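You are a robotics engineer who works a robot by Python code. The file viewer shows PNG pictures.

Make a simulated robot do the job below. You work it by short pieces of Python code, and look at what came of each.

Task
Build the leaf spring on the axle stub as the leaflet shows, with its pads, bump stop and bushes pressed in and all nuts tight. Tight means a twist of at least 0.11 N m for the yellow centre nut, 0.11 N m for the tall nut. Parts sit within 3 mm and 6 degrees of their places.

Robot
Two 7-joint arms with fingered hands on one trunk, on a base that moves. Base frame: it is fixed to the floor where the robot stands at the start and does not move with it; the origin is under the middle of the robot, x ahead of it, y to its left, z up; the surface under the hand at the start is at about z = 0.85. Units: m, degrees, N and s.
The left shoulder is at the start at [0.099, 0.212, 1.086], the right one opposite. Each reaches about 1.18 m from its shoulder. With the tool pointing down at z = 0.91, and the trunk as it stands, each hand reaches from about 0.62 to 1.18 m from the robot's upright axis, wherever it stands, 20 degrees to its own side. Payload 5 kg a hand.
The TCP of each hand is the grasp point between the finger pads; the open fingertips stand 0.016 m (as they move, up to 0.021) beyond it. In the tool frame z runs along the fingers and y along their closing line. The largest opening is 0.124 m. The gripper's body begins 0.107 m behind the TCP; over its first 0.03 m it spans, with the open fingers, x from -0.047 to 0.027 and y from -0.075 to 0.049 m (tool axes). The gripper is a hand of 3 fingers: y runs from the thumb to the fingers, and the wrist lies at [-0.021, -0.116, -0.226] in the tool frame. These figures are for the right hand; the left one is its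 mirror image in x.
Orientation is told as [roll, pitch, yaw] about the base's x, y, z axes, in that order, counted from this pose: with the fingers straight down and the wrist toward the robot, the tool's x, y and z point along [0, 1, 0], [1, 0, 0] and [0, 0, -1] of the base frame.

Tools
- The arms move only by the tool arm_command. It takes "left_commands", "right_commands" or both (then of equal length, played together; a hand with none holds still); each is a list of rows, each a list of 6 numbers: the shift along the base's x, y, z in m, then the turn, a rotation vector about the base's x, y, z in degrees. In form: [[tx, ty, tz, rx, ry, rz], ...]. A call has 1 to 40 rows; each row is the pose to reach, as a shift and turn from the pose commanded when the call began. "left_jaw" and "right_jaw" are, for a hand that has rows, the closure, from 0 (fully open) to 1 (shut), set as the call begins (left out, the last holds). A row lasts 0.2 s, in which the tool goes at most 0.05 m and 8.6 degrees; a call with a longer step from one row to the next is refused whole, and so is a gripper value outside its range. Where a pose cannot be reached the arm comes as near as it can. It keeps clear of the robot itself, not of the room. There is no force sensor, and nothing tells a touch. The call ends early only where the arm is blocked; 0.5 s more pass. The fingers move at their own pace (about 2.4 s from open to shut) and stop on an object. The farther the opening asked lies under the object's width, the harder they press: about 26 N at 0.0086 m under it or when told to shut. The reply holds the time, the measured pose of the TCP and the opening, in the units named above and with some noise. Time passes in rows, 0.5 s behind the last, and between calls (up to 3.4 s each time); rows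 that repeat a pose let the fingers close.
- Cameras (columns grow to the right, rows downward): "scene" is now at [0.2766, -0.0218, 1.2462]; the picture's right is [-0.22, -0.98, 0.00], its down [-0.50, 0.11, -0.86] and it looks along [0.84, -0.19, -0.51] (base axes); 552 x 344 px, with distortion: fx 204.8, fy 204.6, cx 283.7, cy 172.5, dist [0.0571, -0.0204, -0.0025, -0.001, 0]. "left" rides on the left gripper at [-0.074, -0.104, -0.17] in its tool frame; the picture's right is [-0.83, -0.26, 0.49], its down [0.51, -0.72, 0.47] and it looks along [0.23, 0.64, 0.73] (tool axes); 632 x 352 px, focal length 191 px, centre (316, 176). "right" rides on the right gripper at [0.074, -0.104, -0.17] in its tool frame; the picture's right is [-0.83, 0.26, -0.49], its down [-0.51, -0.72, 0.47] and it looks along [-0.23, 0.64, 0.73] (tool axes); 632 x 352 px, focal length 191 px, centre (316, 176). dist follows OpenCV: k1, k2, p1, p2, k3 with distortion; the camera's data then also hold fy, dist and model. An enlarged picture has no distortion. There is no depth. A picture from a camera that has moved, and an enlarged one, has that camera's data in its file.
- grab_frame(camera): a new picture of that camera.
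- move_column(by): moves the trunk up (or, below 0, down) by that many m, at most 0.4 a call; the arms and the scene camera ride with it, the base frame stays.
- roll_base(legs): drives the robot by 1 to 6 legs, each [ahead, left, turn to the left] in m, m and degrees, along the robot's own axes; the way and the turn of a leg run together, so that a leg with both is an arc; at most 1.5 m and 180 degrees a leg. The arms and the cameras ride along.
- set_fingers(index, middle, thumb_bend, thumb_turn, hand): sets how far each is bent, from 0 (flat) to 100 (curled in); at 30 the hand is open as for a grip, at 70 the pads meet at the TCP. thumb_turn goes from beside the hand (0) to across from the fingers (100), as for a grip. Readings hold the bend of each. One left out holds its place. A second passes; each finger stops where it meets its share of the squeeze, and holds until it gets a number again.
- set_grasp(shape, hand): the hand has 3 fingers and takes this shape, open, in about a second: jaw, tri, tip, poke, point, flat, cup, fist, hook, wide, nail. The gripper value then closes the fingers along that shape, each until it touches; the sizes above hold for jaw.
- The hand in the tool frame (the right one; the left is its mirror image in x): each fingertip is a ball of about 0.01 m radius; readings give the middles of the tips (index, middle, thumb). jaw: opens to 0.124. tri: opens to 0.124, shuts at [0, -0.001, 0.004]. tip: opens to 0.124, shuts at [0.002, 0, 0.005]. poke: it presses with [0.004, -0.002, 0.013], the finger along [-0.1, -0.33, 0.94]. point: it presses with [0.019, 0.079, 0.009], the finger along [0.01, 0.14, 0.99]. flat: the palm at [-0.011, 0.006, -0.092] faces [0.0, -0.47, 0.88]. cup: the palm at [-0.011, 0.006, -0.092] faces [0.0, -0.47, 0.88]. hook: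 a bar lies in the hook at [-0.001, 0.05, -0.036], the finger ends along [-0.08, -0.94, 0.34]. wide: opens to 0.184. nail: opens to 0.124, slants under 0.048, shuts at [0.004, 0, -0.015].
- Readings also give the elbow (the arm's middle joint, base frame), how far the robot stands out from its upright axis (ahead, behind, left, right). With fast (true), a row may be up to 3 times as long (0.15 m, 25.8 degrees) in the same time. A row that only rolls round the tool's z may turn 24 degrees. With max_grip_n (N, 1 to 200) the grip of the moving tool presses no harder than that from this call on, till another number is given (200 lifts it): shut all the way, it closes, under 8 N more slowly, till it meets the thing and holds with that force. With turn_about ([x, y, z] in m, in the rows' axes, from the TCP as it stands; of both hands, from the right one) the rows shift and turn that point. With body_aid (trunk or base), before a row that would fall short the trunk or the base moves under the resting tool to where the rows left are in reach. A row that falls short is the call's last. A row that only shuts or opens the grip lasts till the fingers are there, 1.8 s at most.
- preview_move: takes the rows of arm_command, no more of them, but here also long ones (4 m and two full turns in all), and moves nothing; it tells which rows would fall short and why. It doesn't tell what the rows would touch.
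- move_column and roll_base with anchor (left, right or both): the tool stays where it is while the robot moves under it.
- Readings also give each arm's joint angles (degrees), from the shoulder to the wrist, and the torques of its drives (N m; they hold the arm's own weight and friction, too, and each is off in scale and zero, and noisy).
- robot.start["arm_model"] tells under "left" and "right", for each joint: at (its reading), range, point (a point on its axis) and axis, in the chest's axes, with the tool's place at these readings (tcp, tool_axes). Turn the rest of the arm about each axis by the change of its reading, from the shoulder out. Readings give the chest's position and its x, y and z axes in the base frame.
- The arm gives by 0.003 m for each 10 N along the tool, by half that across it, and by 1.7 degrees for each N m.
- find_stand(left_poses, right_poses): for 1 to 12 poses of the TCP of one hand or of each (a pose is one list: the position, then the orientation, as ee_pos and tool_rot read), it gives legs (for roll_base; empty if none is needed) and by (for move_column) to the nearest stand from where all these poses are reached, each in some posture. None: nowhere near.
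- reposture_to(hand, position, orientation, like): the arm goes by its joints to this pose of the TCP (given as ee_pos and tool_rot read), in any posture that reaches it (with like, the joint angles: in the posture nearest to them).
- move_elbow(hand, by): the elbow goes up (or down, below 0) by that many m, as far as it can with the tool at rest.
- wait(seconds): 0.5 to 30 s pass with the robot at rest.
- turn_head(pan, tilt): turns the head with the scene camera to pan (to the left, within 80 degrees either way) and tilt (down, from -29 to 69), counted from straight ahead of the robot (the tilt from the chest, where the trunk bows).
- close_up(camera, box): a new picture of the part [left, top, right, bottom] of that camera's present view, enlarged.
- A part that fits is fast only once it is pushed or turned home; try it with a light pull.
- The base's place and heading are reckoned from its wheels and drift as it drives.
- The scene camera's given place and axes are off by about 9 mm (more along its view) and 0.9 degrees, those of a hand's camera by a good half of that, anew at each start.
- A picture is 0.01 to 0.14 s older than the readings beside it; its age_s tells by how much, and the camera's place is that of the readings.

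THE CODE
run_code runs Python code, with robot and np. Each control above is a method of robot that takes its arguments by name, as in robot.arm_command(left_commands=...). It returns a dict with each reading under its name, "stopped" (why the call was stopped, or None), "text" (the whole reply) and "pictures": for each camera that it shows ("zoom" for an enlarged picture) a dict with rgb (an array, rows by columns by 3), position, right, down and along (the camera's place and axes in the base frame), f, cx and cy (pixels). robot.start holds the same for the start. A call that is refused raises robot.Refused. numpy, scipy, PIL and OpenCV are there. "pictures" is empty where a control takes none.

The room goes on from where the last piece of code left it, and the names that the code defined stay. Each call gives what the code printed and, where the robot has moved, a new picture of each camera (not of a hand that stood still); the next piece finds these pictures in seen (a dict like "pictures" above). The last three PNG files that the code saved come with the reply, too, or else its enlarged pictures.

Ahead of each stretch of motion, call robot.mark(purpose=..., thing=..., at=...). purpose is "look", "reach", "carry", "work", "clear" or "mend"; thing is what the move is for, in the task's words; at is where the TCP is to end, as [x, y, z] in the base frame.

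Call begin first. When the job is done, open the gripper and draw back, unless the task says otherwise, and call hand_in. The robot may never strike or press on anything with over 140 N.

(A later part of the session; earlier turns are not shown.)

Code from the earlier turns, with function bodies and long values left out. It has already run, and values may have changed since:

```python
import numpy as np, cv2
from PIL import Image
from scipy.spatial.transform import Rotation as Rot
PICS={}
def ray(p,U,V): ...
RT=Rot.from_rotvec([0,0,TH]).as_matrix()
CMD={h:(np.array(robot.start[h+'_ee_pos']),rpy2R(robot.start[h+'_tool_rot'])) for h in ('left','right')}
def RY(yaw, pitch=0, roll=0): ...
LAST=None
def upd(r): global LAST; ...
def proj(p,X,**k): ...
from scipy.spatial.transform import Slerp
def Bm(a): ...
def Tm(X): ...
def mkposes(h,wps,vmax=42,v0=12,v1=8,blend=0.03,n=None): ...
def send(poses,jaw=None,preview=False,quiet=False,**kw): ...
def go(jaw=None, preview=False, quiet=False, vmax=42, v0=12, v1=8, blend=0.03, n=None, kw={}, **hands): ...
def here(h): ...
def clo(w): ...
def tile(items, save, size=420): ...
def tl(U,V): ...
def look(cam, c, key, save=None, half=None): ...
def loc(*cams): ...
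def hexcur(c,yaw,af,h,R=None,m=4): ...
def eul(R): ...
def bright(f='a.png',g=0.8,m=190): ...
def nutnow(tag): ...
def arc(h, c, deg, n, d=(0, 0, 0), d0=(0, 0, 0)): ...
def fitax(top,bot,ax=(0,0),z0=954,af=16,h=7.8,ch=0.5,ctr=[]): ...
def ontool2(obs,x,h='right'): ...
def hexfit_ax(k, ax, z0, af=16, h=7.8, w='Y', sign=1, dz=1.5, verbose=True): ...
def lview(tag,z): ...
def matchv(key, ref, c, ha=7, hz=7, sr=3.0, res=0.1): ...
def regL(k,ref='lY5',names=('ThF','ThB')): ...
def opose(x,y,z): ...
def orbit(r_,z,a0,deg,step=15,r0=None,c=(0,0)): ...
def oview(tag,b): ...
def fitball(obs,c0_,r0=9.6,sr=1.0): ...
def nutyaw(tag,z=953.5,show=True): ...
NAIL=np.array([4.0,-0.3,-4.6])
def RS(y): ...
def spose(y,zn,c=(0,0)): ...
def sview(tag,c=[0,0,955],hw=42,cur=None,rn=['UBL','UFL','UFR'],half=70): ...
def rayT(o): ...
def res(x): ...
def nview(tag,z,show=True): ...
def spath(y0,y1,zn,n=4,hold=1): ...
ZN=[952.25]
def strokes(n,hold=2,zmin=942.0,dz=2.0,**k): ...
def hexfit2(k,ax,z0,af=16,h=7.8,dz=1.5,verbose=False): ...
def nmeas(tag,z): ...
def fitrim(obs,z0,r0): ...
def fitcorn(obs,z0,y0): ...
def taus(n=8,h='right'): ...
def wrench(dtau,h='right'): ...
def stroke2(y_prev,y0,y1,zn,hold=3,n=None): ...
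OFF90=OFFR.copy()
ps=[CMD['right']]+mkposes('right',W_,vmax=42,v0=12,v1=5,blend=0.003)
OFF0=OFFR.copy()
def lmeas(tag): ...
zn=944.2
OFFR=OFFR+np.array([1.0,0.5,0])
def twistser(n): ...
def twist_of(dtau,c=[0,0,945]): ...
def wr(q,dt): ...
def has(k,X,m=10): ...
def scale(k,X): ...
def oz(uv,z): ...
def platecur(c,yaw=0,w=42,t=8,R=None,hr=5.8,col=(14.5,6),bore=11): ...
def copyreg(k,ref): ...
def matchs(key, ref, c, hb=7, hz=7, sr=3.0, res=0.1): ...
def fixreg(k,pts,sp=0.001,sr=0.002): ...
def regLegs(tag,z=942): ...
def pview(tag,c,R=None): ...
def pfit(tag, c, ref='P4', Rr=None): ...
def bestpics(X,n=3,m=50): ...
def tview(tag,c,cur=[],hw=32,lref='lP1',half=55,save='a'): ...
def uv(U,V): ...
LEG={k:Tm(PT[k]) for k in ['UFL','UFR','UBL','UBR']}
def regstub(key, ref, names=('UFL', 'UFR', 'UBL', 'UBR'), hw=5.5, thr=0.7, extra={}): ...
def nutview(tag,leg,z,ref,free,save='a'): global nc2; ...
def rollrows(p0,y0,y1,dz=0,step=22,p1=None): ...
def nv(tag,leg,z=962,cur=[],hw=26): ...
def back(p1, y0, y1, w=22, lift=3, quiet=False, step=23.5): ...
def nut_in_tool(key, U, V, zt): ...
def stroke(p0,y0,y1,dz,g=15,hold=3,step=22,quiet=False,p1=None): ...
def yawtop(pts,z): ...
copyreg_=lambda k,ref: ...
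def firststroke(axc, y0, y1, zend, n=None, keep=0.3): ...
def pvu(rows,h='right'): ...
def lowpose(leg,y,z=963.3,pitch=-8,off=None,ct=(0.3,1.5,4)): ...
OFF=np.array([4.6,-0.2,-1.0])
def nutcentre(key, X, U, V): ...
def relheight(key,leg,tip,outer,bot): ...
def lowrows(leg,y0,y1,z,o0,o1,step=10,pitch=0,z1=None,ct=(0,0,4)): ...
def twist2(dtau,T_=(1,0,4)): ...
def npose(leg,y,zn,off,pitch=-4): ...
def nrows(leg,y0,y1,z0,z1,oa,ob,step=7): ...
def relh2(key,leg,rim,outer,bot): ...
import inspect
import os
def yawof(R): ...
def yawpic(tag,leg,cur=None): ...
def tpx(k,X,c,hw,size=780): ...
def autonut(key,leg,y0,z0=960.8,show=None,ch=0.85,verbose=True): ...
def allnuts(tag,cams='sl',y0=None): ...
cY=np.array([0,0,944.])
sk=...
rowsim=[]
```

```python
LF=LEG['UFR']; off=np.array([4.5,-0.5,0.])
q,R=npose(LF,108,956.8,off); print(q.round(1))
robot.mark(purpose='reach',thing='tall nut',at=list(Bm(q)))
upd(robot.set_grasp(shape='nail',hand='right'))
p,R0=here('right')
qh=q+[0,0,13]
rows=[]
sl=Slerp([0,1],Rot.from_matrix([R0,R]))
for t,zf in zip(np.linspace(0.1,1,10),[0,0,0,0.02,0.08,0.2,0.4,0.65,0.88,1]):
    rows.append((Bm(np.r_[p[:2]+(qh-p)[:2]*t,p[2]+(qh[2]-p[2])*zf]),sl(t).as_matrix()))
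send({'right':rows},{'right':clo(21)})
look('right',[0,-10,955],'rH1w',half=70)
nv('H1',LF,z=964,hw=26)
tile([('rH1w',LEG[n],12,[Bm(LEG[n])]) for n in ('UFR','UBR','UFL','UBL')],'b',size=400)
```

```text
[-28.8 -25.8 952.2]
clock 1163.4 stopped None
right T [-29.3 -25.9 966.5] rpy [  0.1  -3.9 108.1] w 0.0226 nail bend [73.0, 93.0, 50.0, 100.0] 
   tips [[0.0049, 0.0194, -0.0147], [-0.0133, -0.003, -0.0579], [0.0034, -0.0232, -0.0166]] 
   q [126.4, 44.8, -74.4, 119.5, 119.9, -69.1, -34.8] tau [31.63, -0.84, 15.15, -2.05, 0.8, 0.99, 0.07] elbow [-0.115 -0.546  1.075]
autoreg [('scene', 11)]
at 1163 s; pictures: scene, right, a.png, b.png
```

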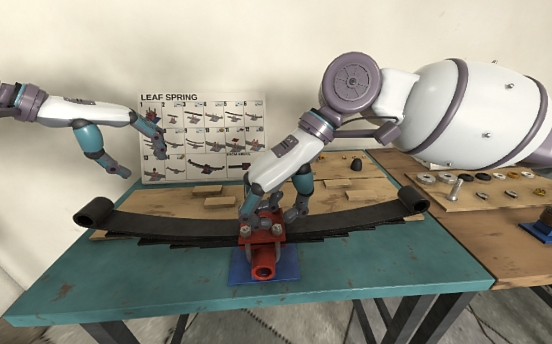

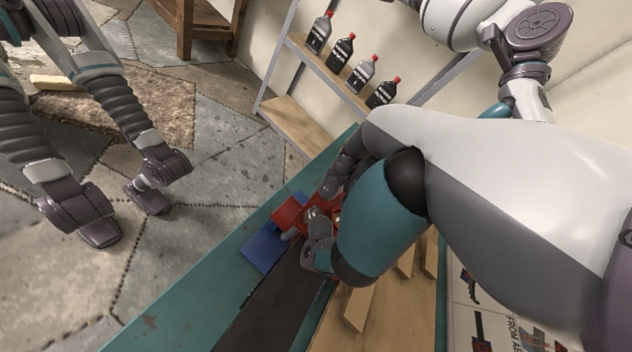

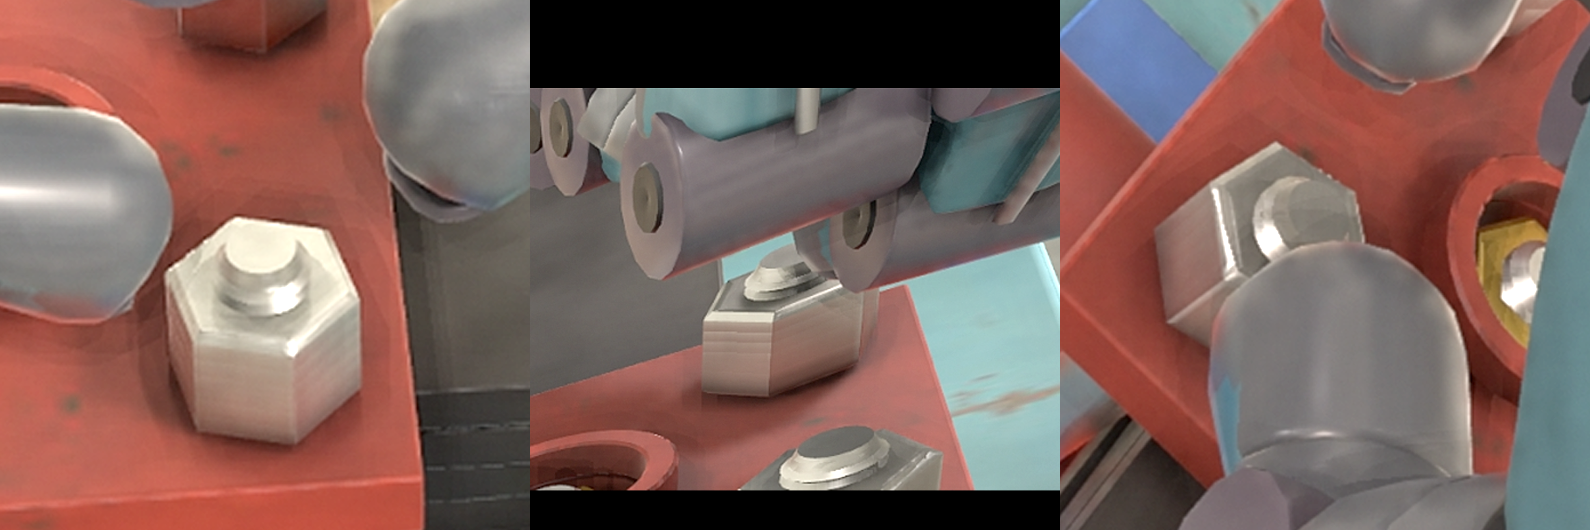

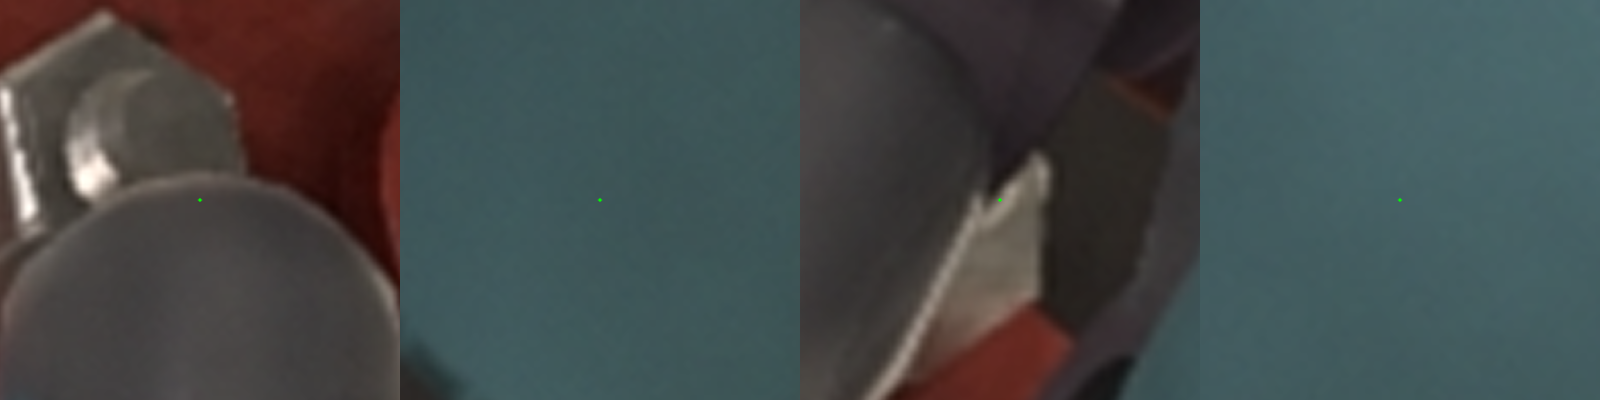

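```python
for zt in (-2,-0.5,1): print(nut_in_tool('rH1w',175,137,zt))
rp=[(LF,np.array(tl(175,137)[1:]))]
c=np.array([-28,-28.2,968.])
def ballcur(key,tcp,R,tips,rs=(9.6,11)):
    out=[]
    for t_,r_ in zip((tips[0],tips[2]),rs):
        X=np.array(tcp)+(R@(np.array(t_)*1000))@RT; d=X-Tm(PICS[key]['position']); d/=np.linalg.norm(d); e1=np.cross(d,[0,0,1]); e1/=np.linalg.norm(e1); e2=np.cross(d,e1)
        out.append(np.array([Bm(X+r_*(np.cos(a)*e1+np.sin(a)*e2)) for a in np.radians(np.arange(0,360,15))]))
    return out
p,R=here('right'); look('scene',c,'sH1',half=24); loc('scene')
tile([('sH1',c,36,ballcur('sH1',p+off,R,LAST['right_fingertips'])+hexcur([-28,-28.2,960.8],45.3,17,12.3,m=1))],'a',size=900)
```

```text
[  -4.3 -203.    -2. ]
[  -5.  -203.8   -0.5]
[  -5.7 -204.7    1. ]
autoreg [('scene', 12)]
at 1163 s; pictures: a.png
```

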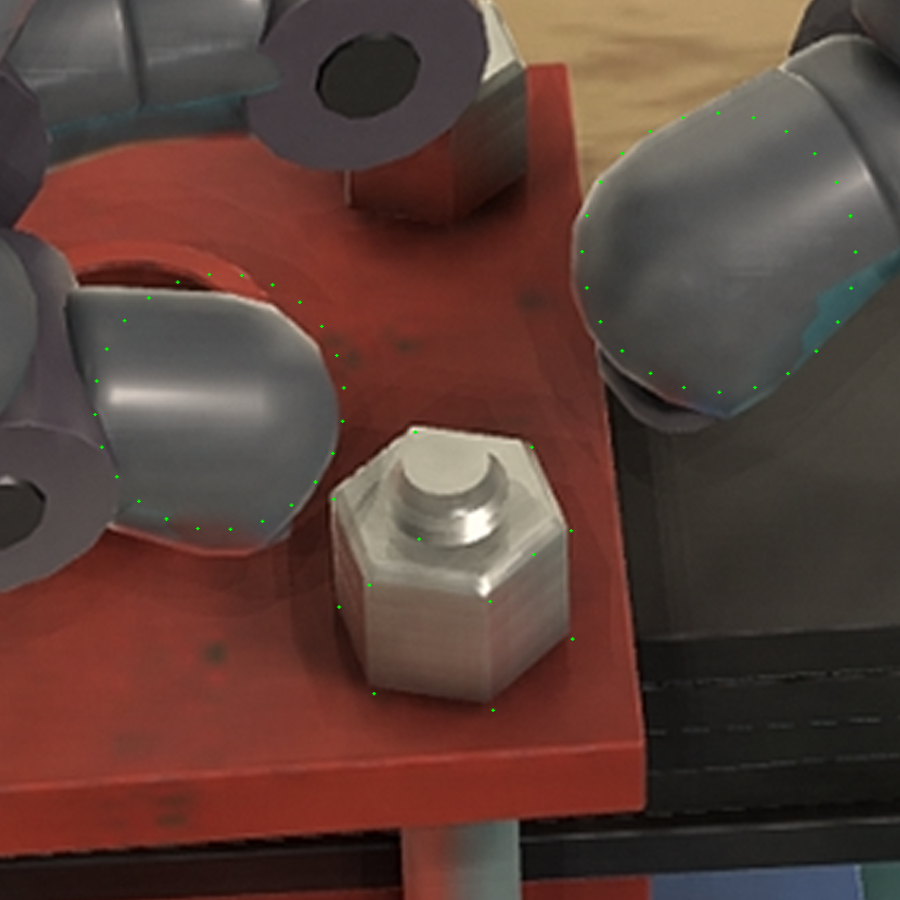

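```python
print(rp)
P1_=PICS['rH1w']; t,R_=P1_['tcp']; print(Tm(t),((P1_['position']-t)@R_*1000).round(1),P1_['along']@R_,P1_['cx'],P1_['cy'],P1_['f'],P1_['s'],P1_['rgb'].shape)
C_,d_=ray('rH1w',*rp[0][1]); print(Tm(C_),d_@R_); print(proj('rH1w',Bm(LF)))
```

```text
[(array([-27.9602, -28.1697, 966.0483]), array([522.9946, 279.5781]))]
[-195.0725 -148.3647  962.1758] [  73.  -103.5 -170.7] [-0.5432 -0.4126  0.7313] 254.8 47.4 477.9 2 (352, 632, 3)
[ -61.4068 -149.2189 1119.4449] [-0.3664 -0.466   0.8053]
[530.3792 298.1872]
at 1163 s; pictures: none, as the robot has not moved
```

```python
import types,dis
def gl(f):
    s=set()
    def walk(c):
        for i in dis.get_instructions(c):
            if i.opname=='LOAD_GLOBAL': s.add(i.argval)
        for k in c.co_consts:
            if isinstance(k,types.CodeType): walk(k)
    walk(f.__code__); return s
core=['RY','here','go','mkposes','send','row','upd','brief','shot','look','proj','ray','campose','camnow','loc','reghand','regstub','fixreg','match','tile','Bm','Tm','npose','tcp_for','twist2','fk','chest_of','dense','timing','copyreg','hexpts','truetcp','big','fitnut','fitax','fitcirc','back','stroke','nv']
G=set()
for n in core: G|={g for g in gl(globals()[n]) if g in globals() and not callable(globals()[g]) and not isinstance(globals()[g],types.ModuleType)}
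print(sorted(G))
```

```text
['AM', 'CAL', 'CMD', 'GONE', 'LAST', 'LEG', 'LM', 'MOUNT', 'NAIL', 'PADT', 'PICS', 'PN', 'PT', 'R0', 'REG', 'RT', 'ST0', 'TH', 'TILES', 'robot']
at 1163 s; pictures: none, as the robot has not moved
```

```python
R0=np.array([[0,1,0],[1,0,0],[0,0,-1.]])
print('check',np.degrees(Rot.from_matrix(RY(108,-4)@CMD['right'][1].T).magnitude()).round(3), np.degrees(Rot.from_matrix(RY(-50,-15)@CMD['left'][1].T).magnitude()).round(3))
upd(robot.wait(seconds=0.5))
look('right',[-28,-28,960],'rH1w',half=40)
P1_=PICS['rH1w']; t,R_=P1_['tcp']; print(Tm(t).round(1),P1_['along']@R_)
tile([('rH1w',LF,16,[Bm(LF)])],'b',size=600); bright('b.png')
```

```text
check 0.0 0.0
[-31.2 -27.3 965.7] [-0.2334  0.6414  0.7308]
at 1164 s; pictures: scene, b.png
```

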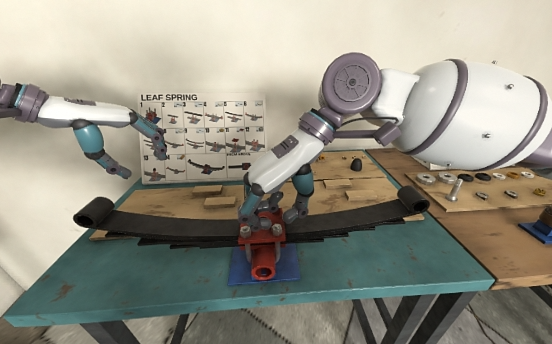

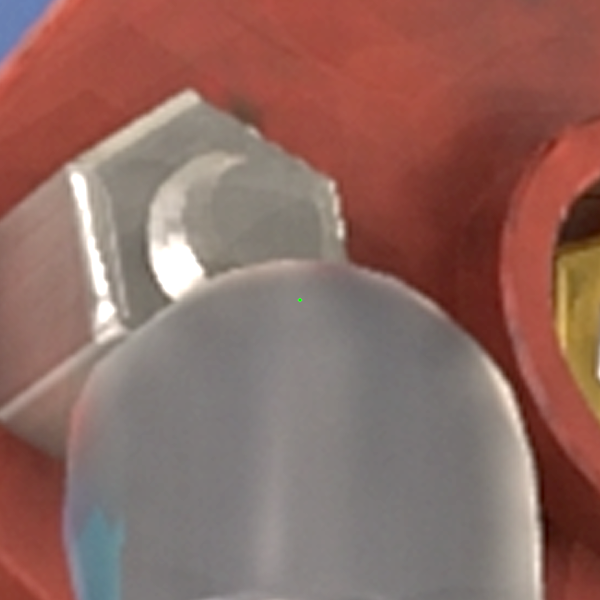

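```python
p,R=here('right')
for zt in (-2,-0.8,0.5):
    x=nut_in_tool('rH1w',245,228,zt); tcp=LF-(R@x)@RT; print(x,'true TCP',tcp.round(1),'true-cmd',(tcp-p).round(1))
```

```text
[ 2.  -0.5 -2. ] true TCP [-26.3 -26.9 964.1] true-cmd [ 2.6 -1.1 -1.1]
[ 1.5  0.2 -0.8] true TCP [-26.5 -27.8 965.2] true-cmd [ 2.4 -2.   0. ]
[1.  1.  0.5] true TCP [-26.7 -28.8 966.5] true-cmd [ 2.2 -3.   1.2]
at 1164 s; pictures: none, as the robot has not moved
```

```python
off=np.array([2.6,-1.4,-0.5]); zn=956.8
q,R=npose(LF,108,zn,off)
send({'right':[(Bm(q+[0,0,z]),R) for z in (9,4,1,0)]},{'right':clo(20)},quiet=True)
TU0=np.vstack([LAST['right_joint torques'],twistser(1)])
robot.mark(purpose='work',thing='tall nut',at=list(Bm(npose(LF,75,zn,off)[0])))
send({'right':[(Bm(q),R)]*3+nrows(LF,108,88,zn,zn,off,off,step=5)},{'right':1.0},max_grip_n=200)
TL=np.vstack([LAST['right_joint torques'],twistser(2)]); print(twist2(TL-TU0.mean(0),NAIL))
def npic(tag,leg,y=None):
    c=np.array([leg[0],leg[1],960.]); look('right',c,'r'+tag,half=28); look('left',c,'l'+tag,half=24); copyreg('l'+tag,'lF1z'); look('scene',c,'s'+tag,half=18); loc('scene')
    tile([(k+tag,c,20,[] if y is None else hexcur([leg[0],leg[1],960.8],y,17,12.3,m=1)) for k in 'slr'],'a',size=530); bright('a.png')
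npic('H2',LF,45.3)
```

```text
clock 1167.7 stopped None
right T [-24.7 -26.3 955.5] rpy [ 0.4 -3.9 87.9] w 0.0106 nail bend [74.0, 96.0, 50.0, 100.0] 
   tips [[0.0064, 0.0141, -0.0139], [-0.0137, -0.0044, -0.0625], [0.0018, -0.0182, -0.0161]] 
   q [128.7, 48.9, -77.8, 125.8, 107.5, -60.2, -12.3] tau [29.22, -1.96, 14.35, -2.45, 0.77, 1.46, 0.2] elbow [-0.137 -0.571  1.09 ]
(array([-0.15, -0.14,  0.07]), array([[ 0.6,  1.7,  1. ],
       [-0.7,  1.5,  1. ],
       [-1.9,  0.3,  0.4]]))
autoreg [('scene', 13)]
at 1169 s; pictures: scene, right, a.png
```

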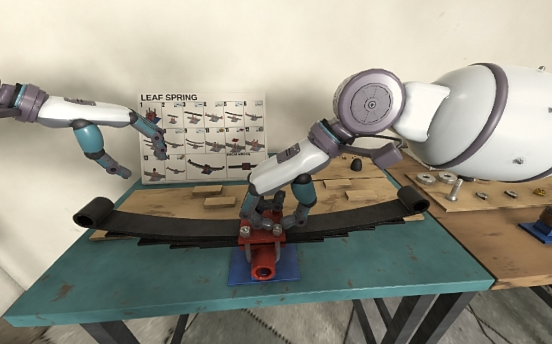

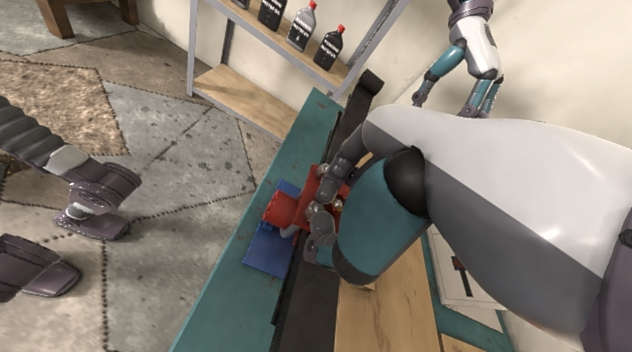

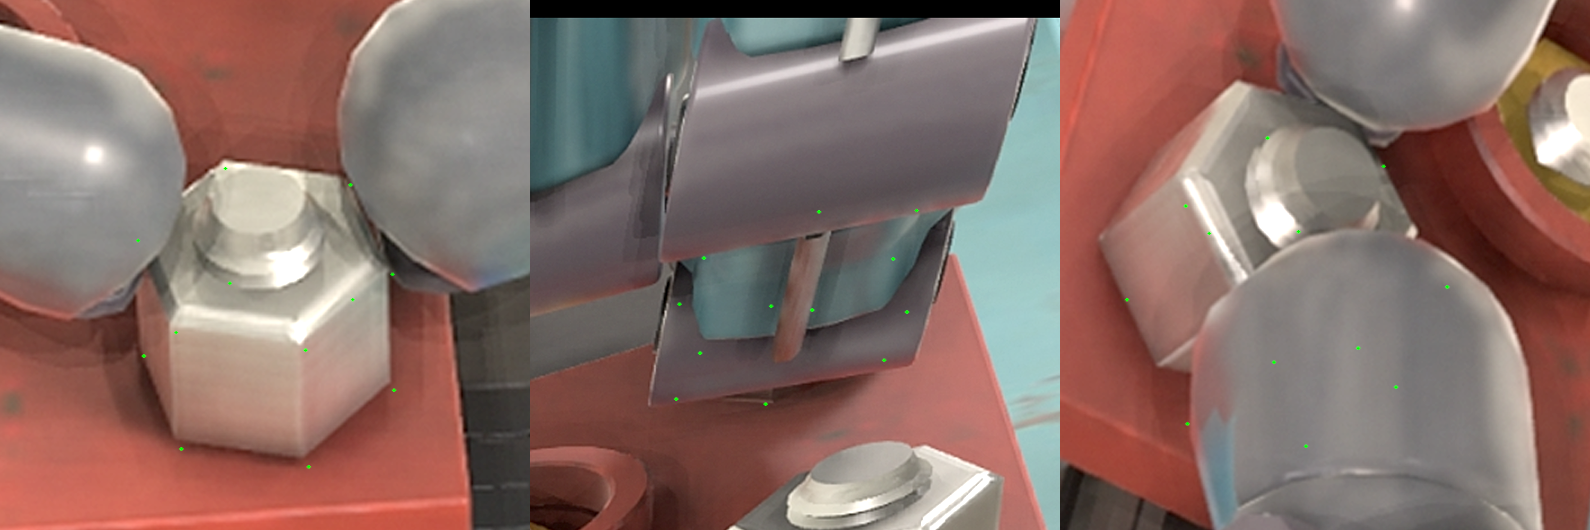

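```python
zn0=956.8; zn=953.3
rows=[CMD['right']]+nrows(LF,88,108,zn0,zn,off,off,step=7)
send({'right':rows+[rows[-1]]},{'right':clo(20)},quiet=True)
TU0=np.vstack([LAST['right_joint torques'],twistser(1)]); print(Tm(LAST['right_ee_pos']).round(1),here('right')[0].round(1))
send({'right':[rows[-1]]*3+nrows(LF,108,88,zn,zn,off,off,step=5)},{'right':1.0},max_grip_n=200)
TL=np.vstack([LAST['right_joint torques'],twistser(2)]); print(twist2(TL-TU0.mean(0),NAIL))
npic('H3',LF,45.3)
```

```text
[-28.1 -25.1 949.2] [-26.9 -24.9 949.2]
clock 1173.7 stopped None
right T [-25.6 -26.1 950.2] rpy [ 0.5 -3.6 88. ] w 0.0112 nail bend [74.0, 100.0, 50.0, 100.0] 
   tips [[0.0047, 0.0149, -0.0154], [-0.0121, -0.0019, -0.0712], [0.0011, -0.0169, -0.017]] 
   q [128.3, 49.0, -78.0, 126.0, 106.9, -60.0, -12.2] tau [30.42, 0.55, 13.76, -2.4, 0.35, 0.6, -0.09] elbow [-0.137 -0.573  1.086]
(array([ 0.13, -0.17, -0.06]), array([[ 1.5, -1.6, -1.1],
       [ 2.5, -2. , -1.5],
       [ 1. , -2.2, -1.4]]))
autoreg [('scene', 17)]
at 1175 s; pictures: scene, right, a.png
```

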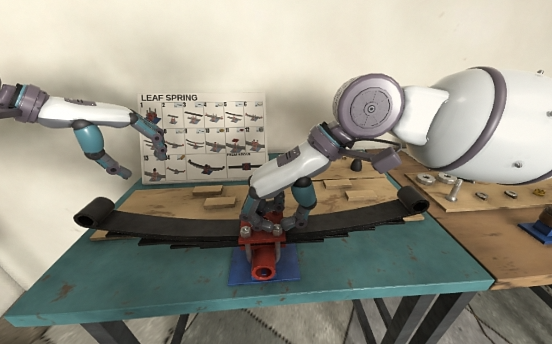

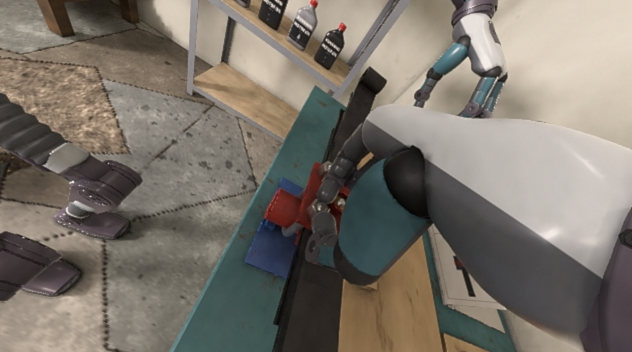

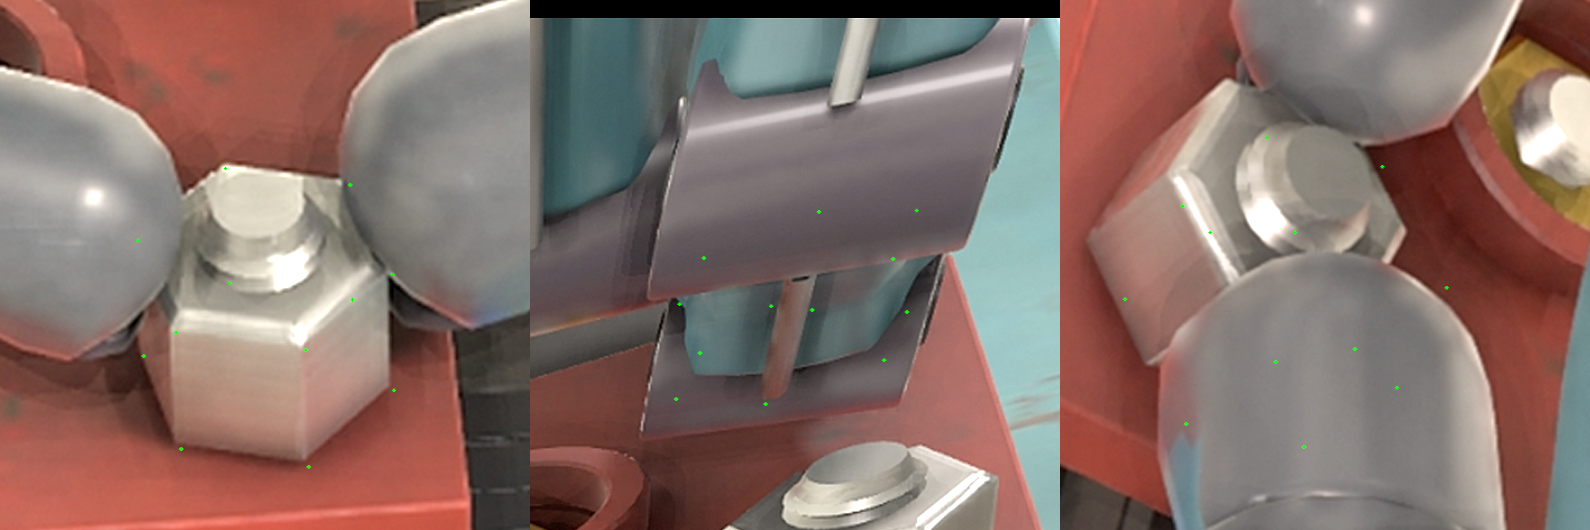

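```python
o1=np.array([2.6,-0.9,-0.3])
send({'right':nrows(LF,88,61,zn,zn,off,o1,step=5.5)})
TL=np.vstack([LAST['right_joint torques'],twistser(2)]); print(TL)
npic('H4',LF,45.3)
```

```text
clock 1176.1 stopped None
right T [-25.7 -28.  950.9] rpy [ 0.1 -3.9 61.3] w 0.011 nail bend [74.0, 100.0, 50.0, 100.0] 
   tips [[0.0045, 0.0141, -0.015], [-0.0121, -0.0019, -0.0712], [-0.0007, -0.0165, -0.0169]] 
   q [134.6, 51.2, -82.8, 134.4, 85.6, -58.3, 26.4] tau [24.53, -4.43, 11.14, -0.08, 1.13, 1.18, 0.51] elbow [-0.153 -0.587  1.114]
[[24.53 -4.43 11.14 -0.08  1.13  1.18  0.51]
 [25.77 -5.31 10.76 -0.05  1.45  1.34  0.39]
 [24.87 -4.63 10.97 -0.1   1.36  1.31  0.48]]
autoreg [('scene', 10)]
at 1177 s; pictures: scene, right, a.png
```

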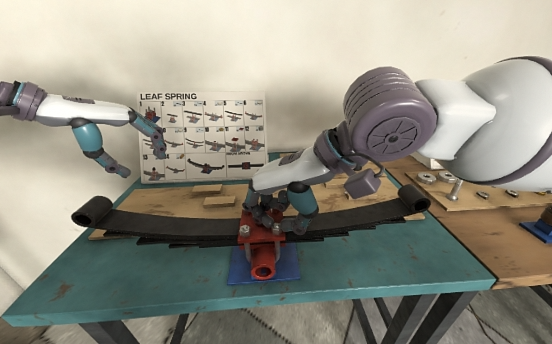

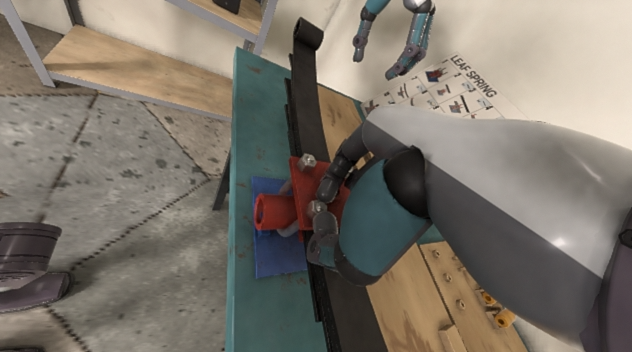

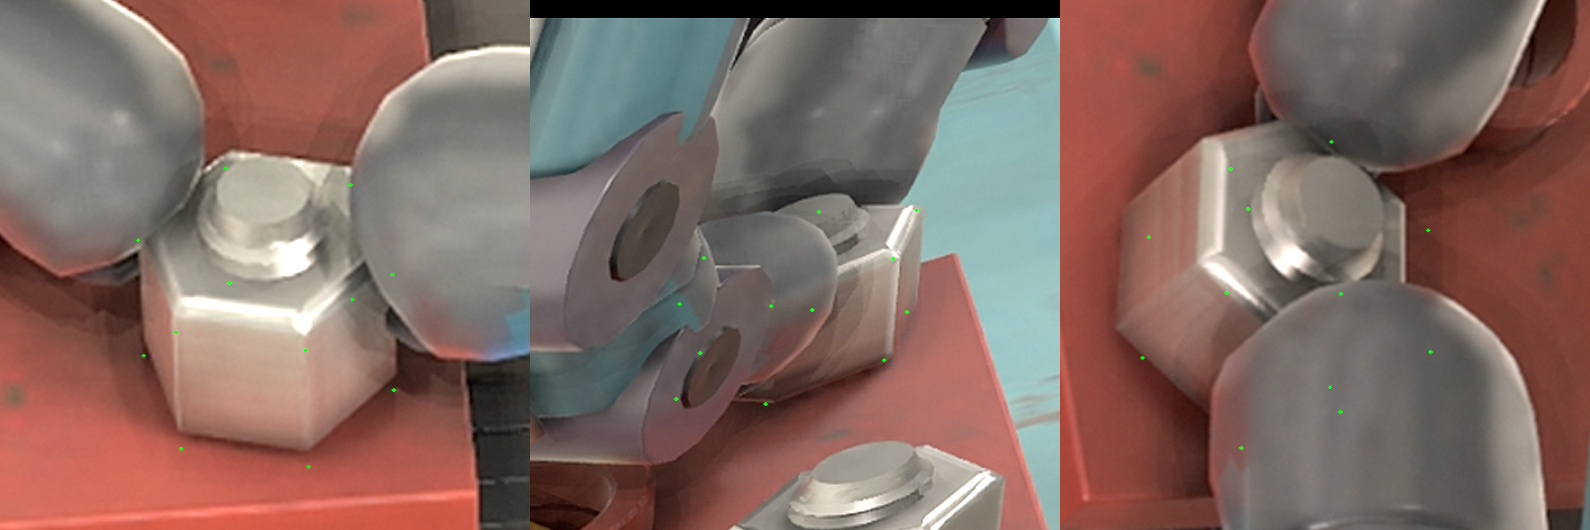

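```python
TLa=np.vstack([TL,twistser(2)])
send({'right':nrows(LF,61,54,zn,zn,o1,o1,step=3.5)})
TLb=np.vstack([LAST['right_joint torques'],twistser(4)])
npic('H5',LF,45.3); import shutil; shutil.copy('a.png','b.png')
send({'right':[CMD['right']]*2},{'right':clo(20)})
TU=np.vstack([LAST['right_joint torques'],twistser(5)])
print(TLb,TU)
for X_ in (TLa,TLb):
    tw_,F_=twist2(X_-TU.mean(0),NAIL); print(tw_,tw_.mean().round(3),F_.mean(0).round(1))
npic('H6',LF,45.3)
for k in ('sH1','sH3','sH4','sH5','sH6'): autonut(k,LF,44)
```

```text
clock 1179.0 stopped None
right T [-25.7 -30.3 950.8] rpy [ 0.1 -4.4 54.6] w 0.0109 nail bend [74.0, 100.0, 50.0, 100.0] 
   tips [[0.0069, 0.0146, -0.0157], [-0.0121, -0.0019, -0.0712], [0.0007, -0.0171, -0.017]] 
   q [135.1, 51.2, -83.0, 136.2, 80.4, -60.4, 35.9] tau [25.04, -5.04, 11.0, -0.1, 0.99, 0.39, 0.32] elbow [-0.156 -0.584  1.116]
autoreg [('scene', 7)]
clock 1182.7 stopped None
right T [-27.4 -28.5 947.8] rpy [ 0.1 -4.1 53.9] w 0.0208 nail bend [72.0, 94.0, 50.0, 100.0] 
   tips [[0.0052, 0.0195, -0.0146], [-0.0116, -0.0051, -0.0578], [0.0019, -0.0204, -0.0169]] 
   q [135.0, 51.1, -83.2, 136.6, 79.6, -60.7, 37.0] tau [28.77, -2.89, 13.6, -4.33, -0.57, 1.19, 0.17] elbow [-0.151 -0.587  1.117]
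[[25.04 -5.04 11.   -0.1   0.99  0.39  0.32]
 [24.15 -4.39 11.04 -0.21  1.12  0.45  0.48]
 [23.94 -3.76 10.9   0.13  1.16  0.62  0.43]
 [23.69 -3.98 11.12 -0.47  1.12  0.51  0.44]
 [25.06 -4.11 10.5  -0.36  1.19  0.51  0.46]] [[28.77 -2.89 13.6  -4.33 -0.57  1.19  0.17]
 [28.38 -2.28 13.93 -3.49 -0.64  1.08  0.02]
 [27.44 -2.2  14.1  -3.9  -0.64  1.03  0.03]
 [27.48 -1.72 13.75 -5.25 -0.58  0.88  0.1 ]
 [27.82 -1.9  14.26 -4.23 -0.57  0.95  0.18]
 [27.74 -2.31 13.28 -4.56 -0.5   1.05  0.06]]
[-0.31 -0.1  -0.23 -0.21  0.01] -0.168 [-8.3  1.3 -1.5]
[-0.26 -0.43 -0.33 -0.37 -0.39] -0.356 [-6.7 -1.6 -2.7]
autoreg [('scene', 5)]
sH1 depth 5.254 yaw 44.2 r 3.50 n 113 / 126 rms by group [0.09, 0.11, 0.1, 0.06]
sH3 depth 5.222 yaw 44.2 r 3.52 n 106 / 126 rms by group [0.11, 0.14, 0.13, 0.06]
sH4 depth 5.437 yaw 43.9 r 3.51 n 103 / 126 rms by group [0.09, 0.17, 0.14, 0.08]
sH5 depth 5.400 yaw 40.8 r 3.52 n 94 / 126 rms by group [0.07, 0.14, 0.16, 0.16]
sH6 depth 5.322 yaw 43.0 r 3.51 n 113 / 126 rms by group [0.07, 0.13, 0.12, 0.19]
at 1185 s; pictures: scene, right, b.png, a.png
```

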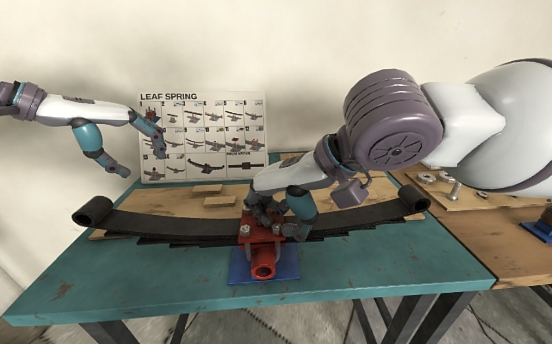

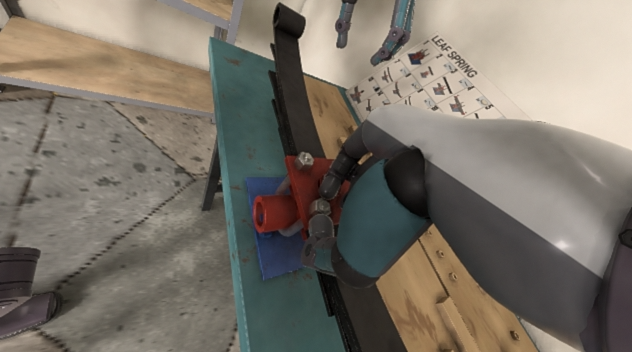

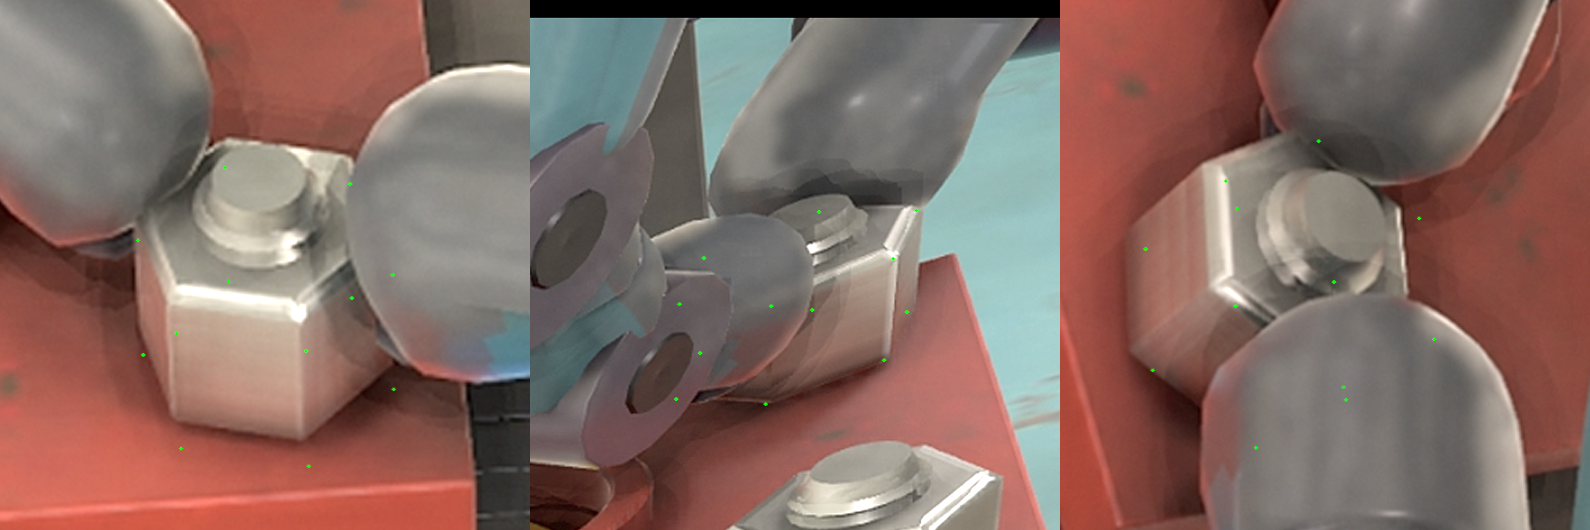

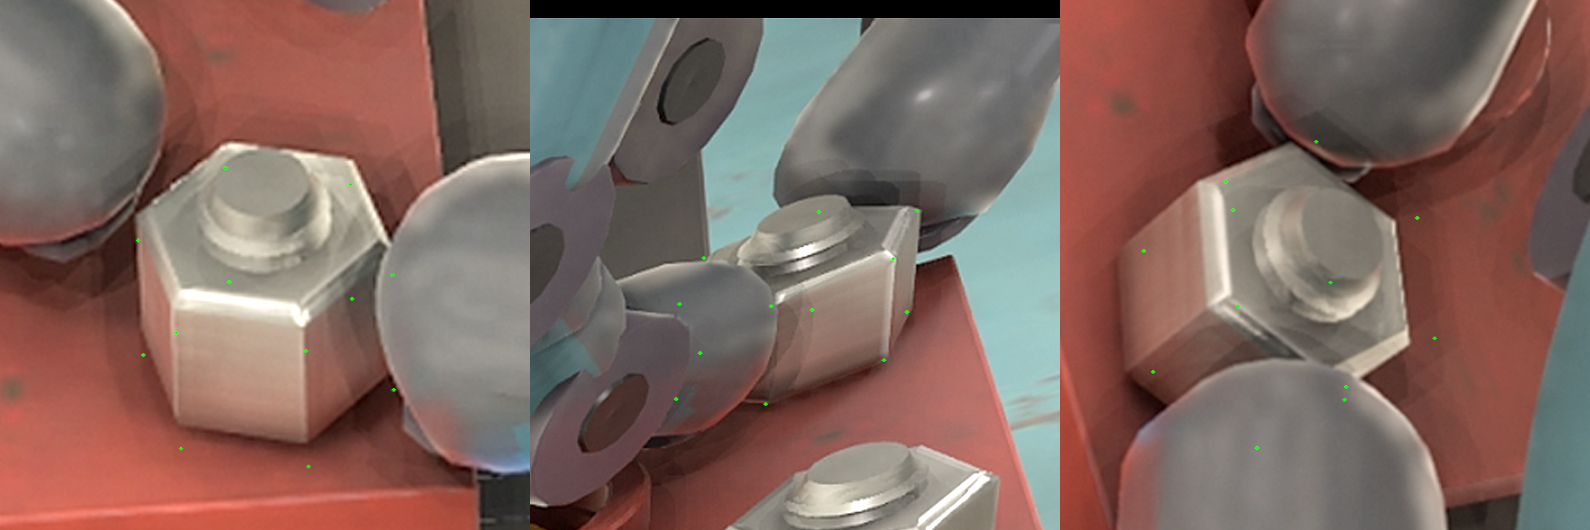

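```python
def hop(leg,y,zn=953.3,off=np.array([2.6,-1.2,-0.4]),w=24,lift=21,zs=0):
    # from beside one nut up, over and down beside the next, nails open
    p,Rn_=here('right'); q,Rq_=npose(leg,y,zn,off)
    robot.mark(purpose='reach',thing='tall nut',at=list(Bm(q)))
    ya=yawof(Rn_); ya+=360*round((YAWNOW[0]-ya)/360); k=max(1,int(np.ceil(abs(y-ya)/100)))
    Wp=[(p+[0,0,lift],Rn_)]+[(p+(q-p)*[t,t,0]+[0,0,lift+2],RY(ya+(y-ya)*t,-4)) for t in np.linspace(0,1,k+1)[1:-1]]+[(q+[0,0,lift],Rq_),(q+[0,0,zs],Rq_)]
    rows=mkposes('right',[(Bm(a),b) for a,b in Wp],25,8,4,0.006)
    YAWNOW[0]=y
    return send({'right':rows},{'right':clo(w)})
YAWNOW=[54]
LR=LEG['UBR']; off=np.array([2.6,-1.2,-0.4])
hop(LR,83,zs=11)
look('right',LR,'rI1w',half=40); npic('I1',LR,43); shutil.copy('a.png','b.png')
tile([('rI1w',LR,16,[Bm(LR)])],'a',size=600); bright('a.png')
```

```text
clock 1187.7 stopped None
right T [ 29.4 -26.8 960.6] rpy [ 0.1 -4.  82.8] w 0.0249 nail bend [72.0, 93.0, 50.0, 100.0] 
   tips [[0.0051, 0.0221, -0.0131], [-0.0129, -0.0054, -0.057], [0.0022, -0.023, -0.0169]] 
   q [129.3, 47.2, -79.0, 119.6, 105.6, -60.0, -11.6] tau [33.06, -0.64, 16.47, -3.25, 0.28, 1.2, -0.01] elbow [-0.127 -0.562  1.097]
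autoreg [('scene', 20)]
at 1188 s; pictures: scene, right, b.png, a.png
```

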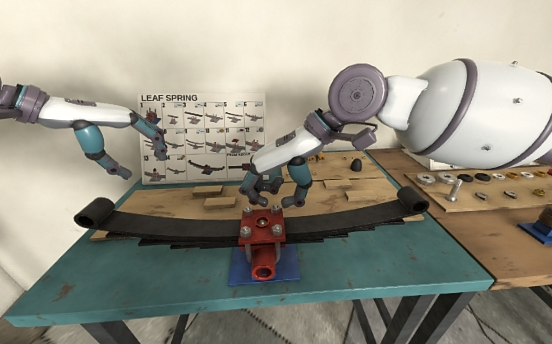

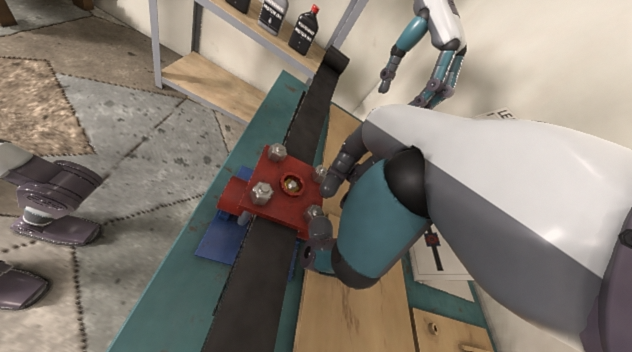

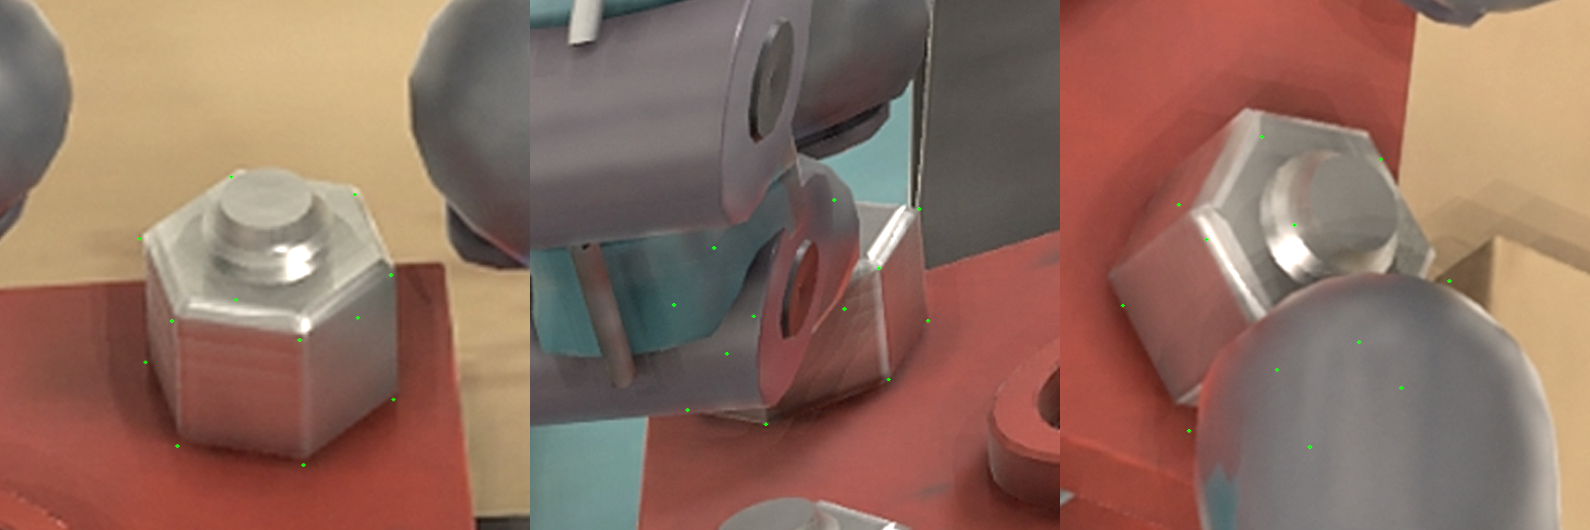

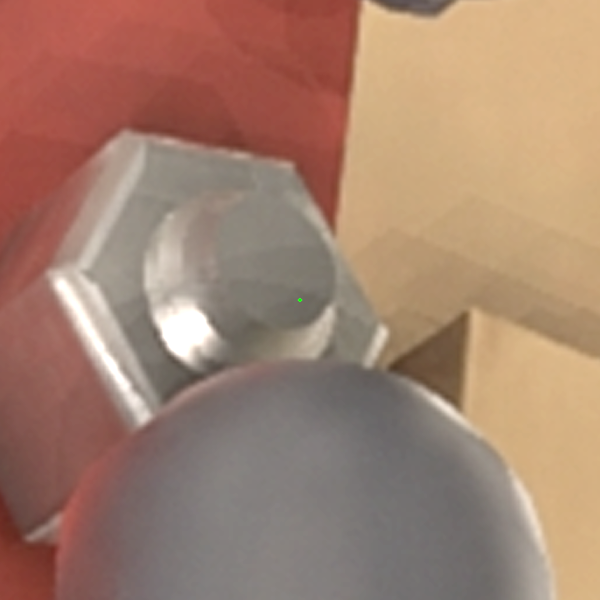

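```python
p,R=here('right')
for zt in (-7,-6.2,-5):
    x=nut_in_tool('rI1w',275,262,zt); tcp=LR-(R@x)@RT; print(x,'true TCP',tcp.round(1),'true-cmd',(tcp-p).round(1))
x=nut_in_tool('rI1w',275,262,-6.2); d=LR-(R@x)@RT-p
off=np.array([np.clip(d[0],1,4),0.3,-0.4]); print(off); zn=953.3
q,R=npose(LR,83,zn,off)
send({'right':[(Bm(q+[0,0,z]),R) for z in (7,3,0.5,0)]},quiet=True)
robot.mark(purpose='work',thing='tall nut',at=list(Bm(npose(LR,48,zn,off)[0])))
send({'right':[(Bm(q),R)]*3+nrows(LR,83,50,zn,zn,off,off,step=5.5)},{'right':1.0},max_grip_n=200); YAWNOW[0]=50
TLa=np.vstack([LAST['right_joint torques'],twistser(2)]); print(TLa)
npic('I2',LR,43)
for k in ('sI1','sI2'): autonut(k,LR,42)
```

```text
[ 3.3 -0.8 -7. ] true TCP [ 31.6 -27.  959.4] true-cmd [ 2.  -0.5 -0.8]
[ 3.  -0.3 -6.2] true TCP [ 31.3 -27.5 960.1] true-cmd [ 1.6 -1.   0. ]
[ 2.5  0.4 -5. ] true TCP [ 30.7 -28.2 961.3] true-cmd [ 1.  -1.7  1.2]
[ 1.6211  0.3    -0.4   ]
clock 1191.3 stopped None
right T [ 30.9 -30.1 949.9] rpy [ 0.1 -3.7 50.4] w 0.0094 nail bend [74.0, 100.0, 50.0, 100.0] 
   tips [[0.005, 0.0149, -0.0131], [-0.0114, -0.003, -0.0709], [-0.0019, -0.017, -0.0171]] 
   q [134.2, 48.9, -84.2, 129.6, 78.7, -60.9, 35.3] tau [29.65, -0.5, 14.7, -3.51, 0.0, 0.18, 0.12] elbow [-0.139 -0.573  1.118]
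[[29.65 -0.5  14.7  -3.51  0.    0.18  0.12]
 [29.86 -1.66 13.54 -2.57  0.01 -0.01  0.22]
 [28.91 -1.83 13.65 -2.88  0.34  0.31  0.29]]
autoreg [('scene', 19)]
sI1 depth 5.398 yaw 42.9 r 3.57 n 122 / 135 rms by group [0.13, 0.13, 0.12, 0.05]
sI2 depth 5.483 yaw 44.9 r 3.52 n 119 / 135 rms by group [0.18, 0.17, 0.12, 0.12]
at 1192 s; pictures: scene, right, a.png
```

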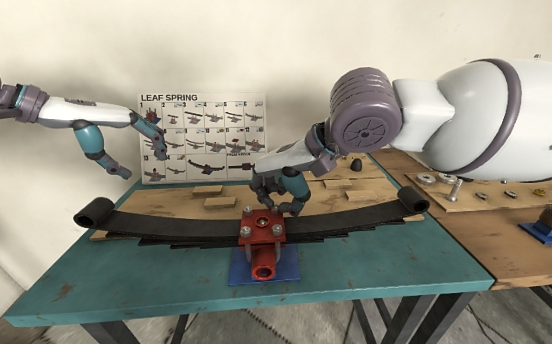

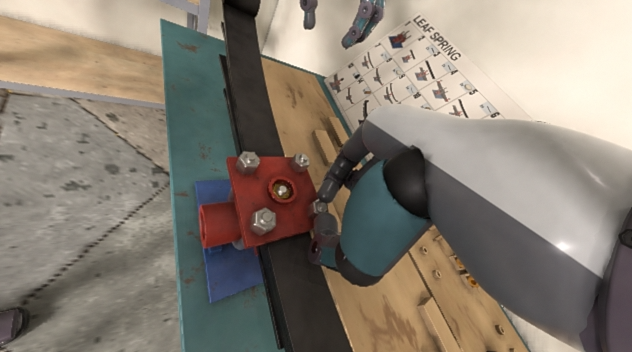

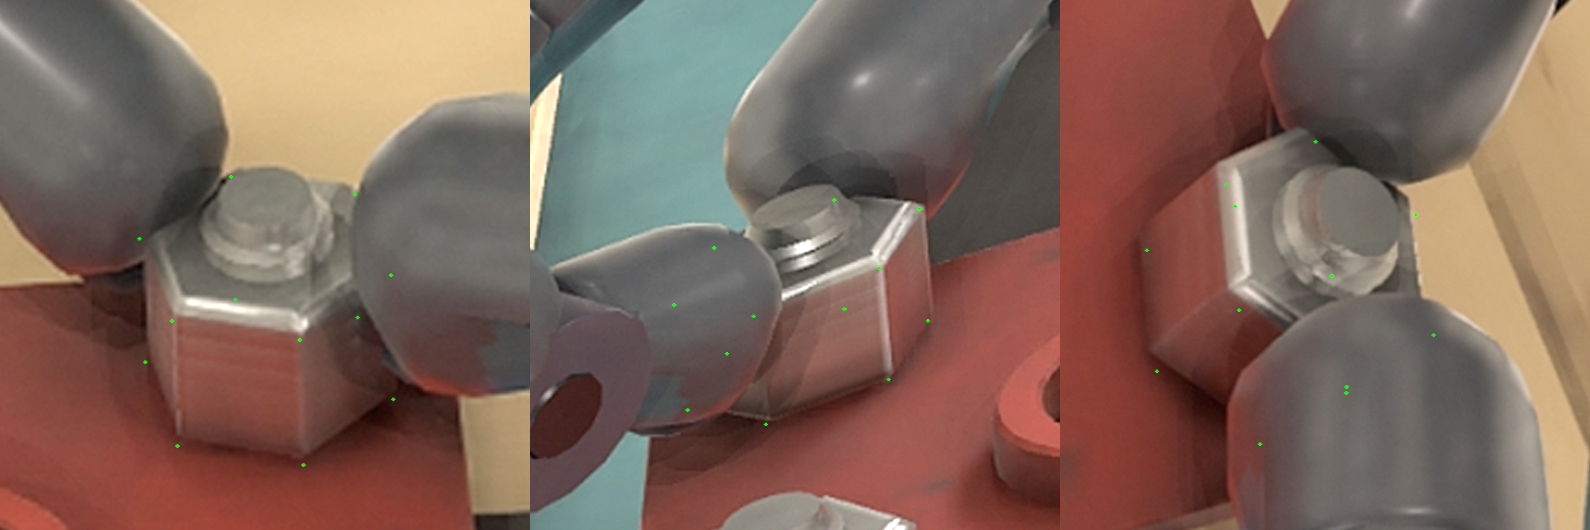

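```python
TLa=np.vstack([TLa,twistser(3)])
send({'right':[CMD['right']]*2},{'right':clo(24)})
TU=np.vstack([LAST['right_joint torques'],twistser(4)])
tw_,F_=twist2(TLa-TU.mean(0),NAIL); print(tw_,tw_.mean().round(3),F_.mean(0).round(1))
allnuts('I3')
for n in ('UFL','UFR','UBL','UBR'):
    for cam in 'sl': autonut(cam+'I3'+n,LEG[n],{'UFL':24,'UFR':44,'UBL':37.5,'UBR':43}[n])
```

```text
clock 1195.4 stopped None
right T [ 28.7 -29.1 949.9] rpy [-0.  -3.8 50.2] w 0.0266 nail bend [72.0, 93.0, 50.0, 100.0] 
   tips [[0.005, 0.0232, -0.0149], [-0.0121, -0.005, -0.0581], [0.0016, -0.0226, -0.0175]] 
   q [134.2, 49.0, -84.2, 129.9, 78.4, -60.9, 35.8] tau [30.67, -2.3, 15.42, -3.87, -0.59, 1.09, 0.19] elbow [-0.142 -0.571  1.118]
[-0.08 -0.24 -0.22 -0.16 -0.07 -0.14] -0.152 [-4.5 -1.6 -2.2]
autoreg [('scene', 19)]
sI3UFL depth 5.095 yaw 23.9 r 3.48 n 132 / 144 rms by group [0.04, 0.07, 0.07, 0.05]
lI3UFL depth 5.104 yaw 26.1 r 3.47 n 127 / 144 rms by group [0.04, 0.1, 0.16, 0.12]
sI3UFR depth 5.253 yaw 44.2 r 3.51 n 108 / 126 rms by group [0.1, 0.15, 0.05, 0.04]
lI3UFR depth 4.967 yaw 43.4 r 3.52 n 136 / 144 rms by group [0.07, 0.13, 0.17, 0.16]
sI3UBL depth 5.249 yaw 37.1 r 3.48 n 121 / 135 rms by group [0.05, 0.14, 0.06, 0.06]
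lI3UBL depth 5.042 yaw 36.7 r 3.48 n 129 / 144 rms by group [0.06, 0.12, 0.13, 0.11]
sI3UBR depth 5.125 yaw 42.9 r 3.47 n 134 / 153 rms by group [0.06, 0.08, 0.11, 0.09]
lI3UBR depth 5.056 yaw 43.1 r 3.46 n 129 / 144 rms by group [0.05, 0.13, 0.17, 0.14]
at 1197 s; pictures: scene, right, a.png
```

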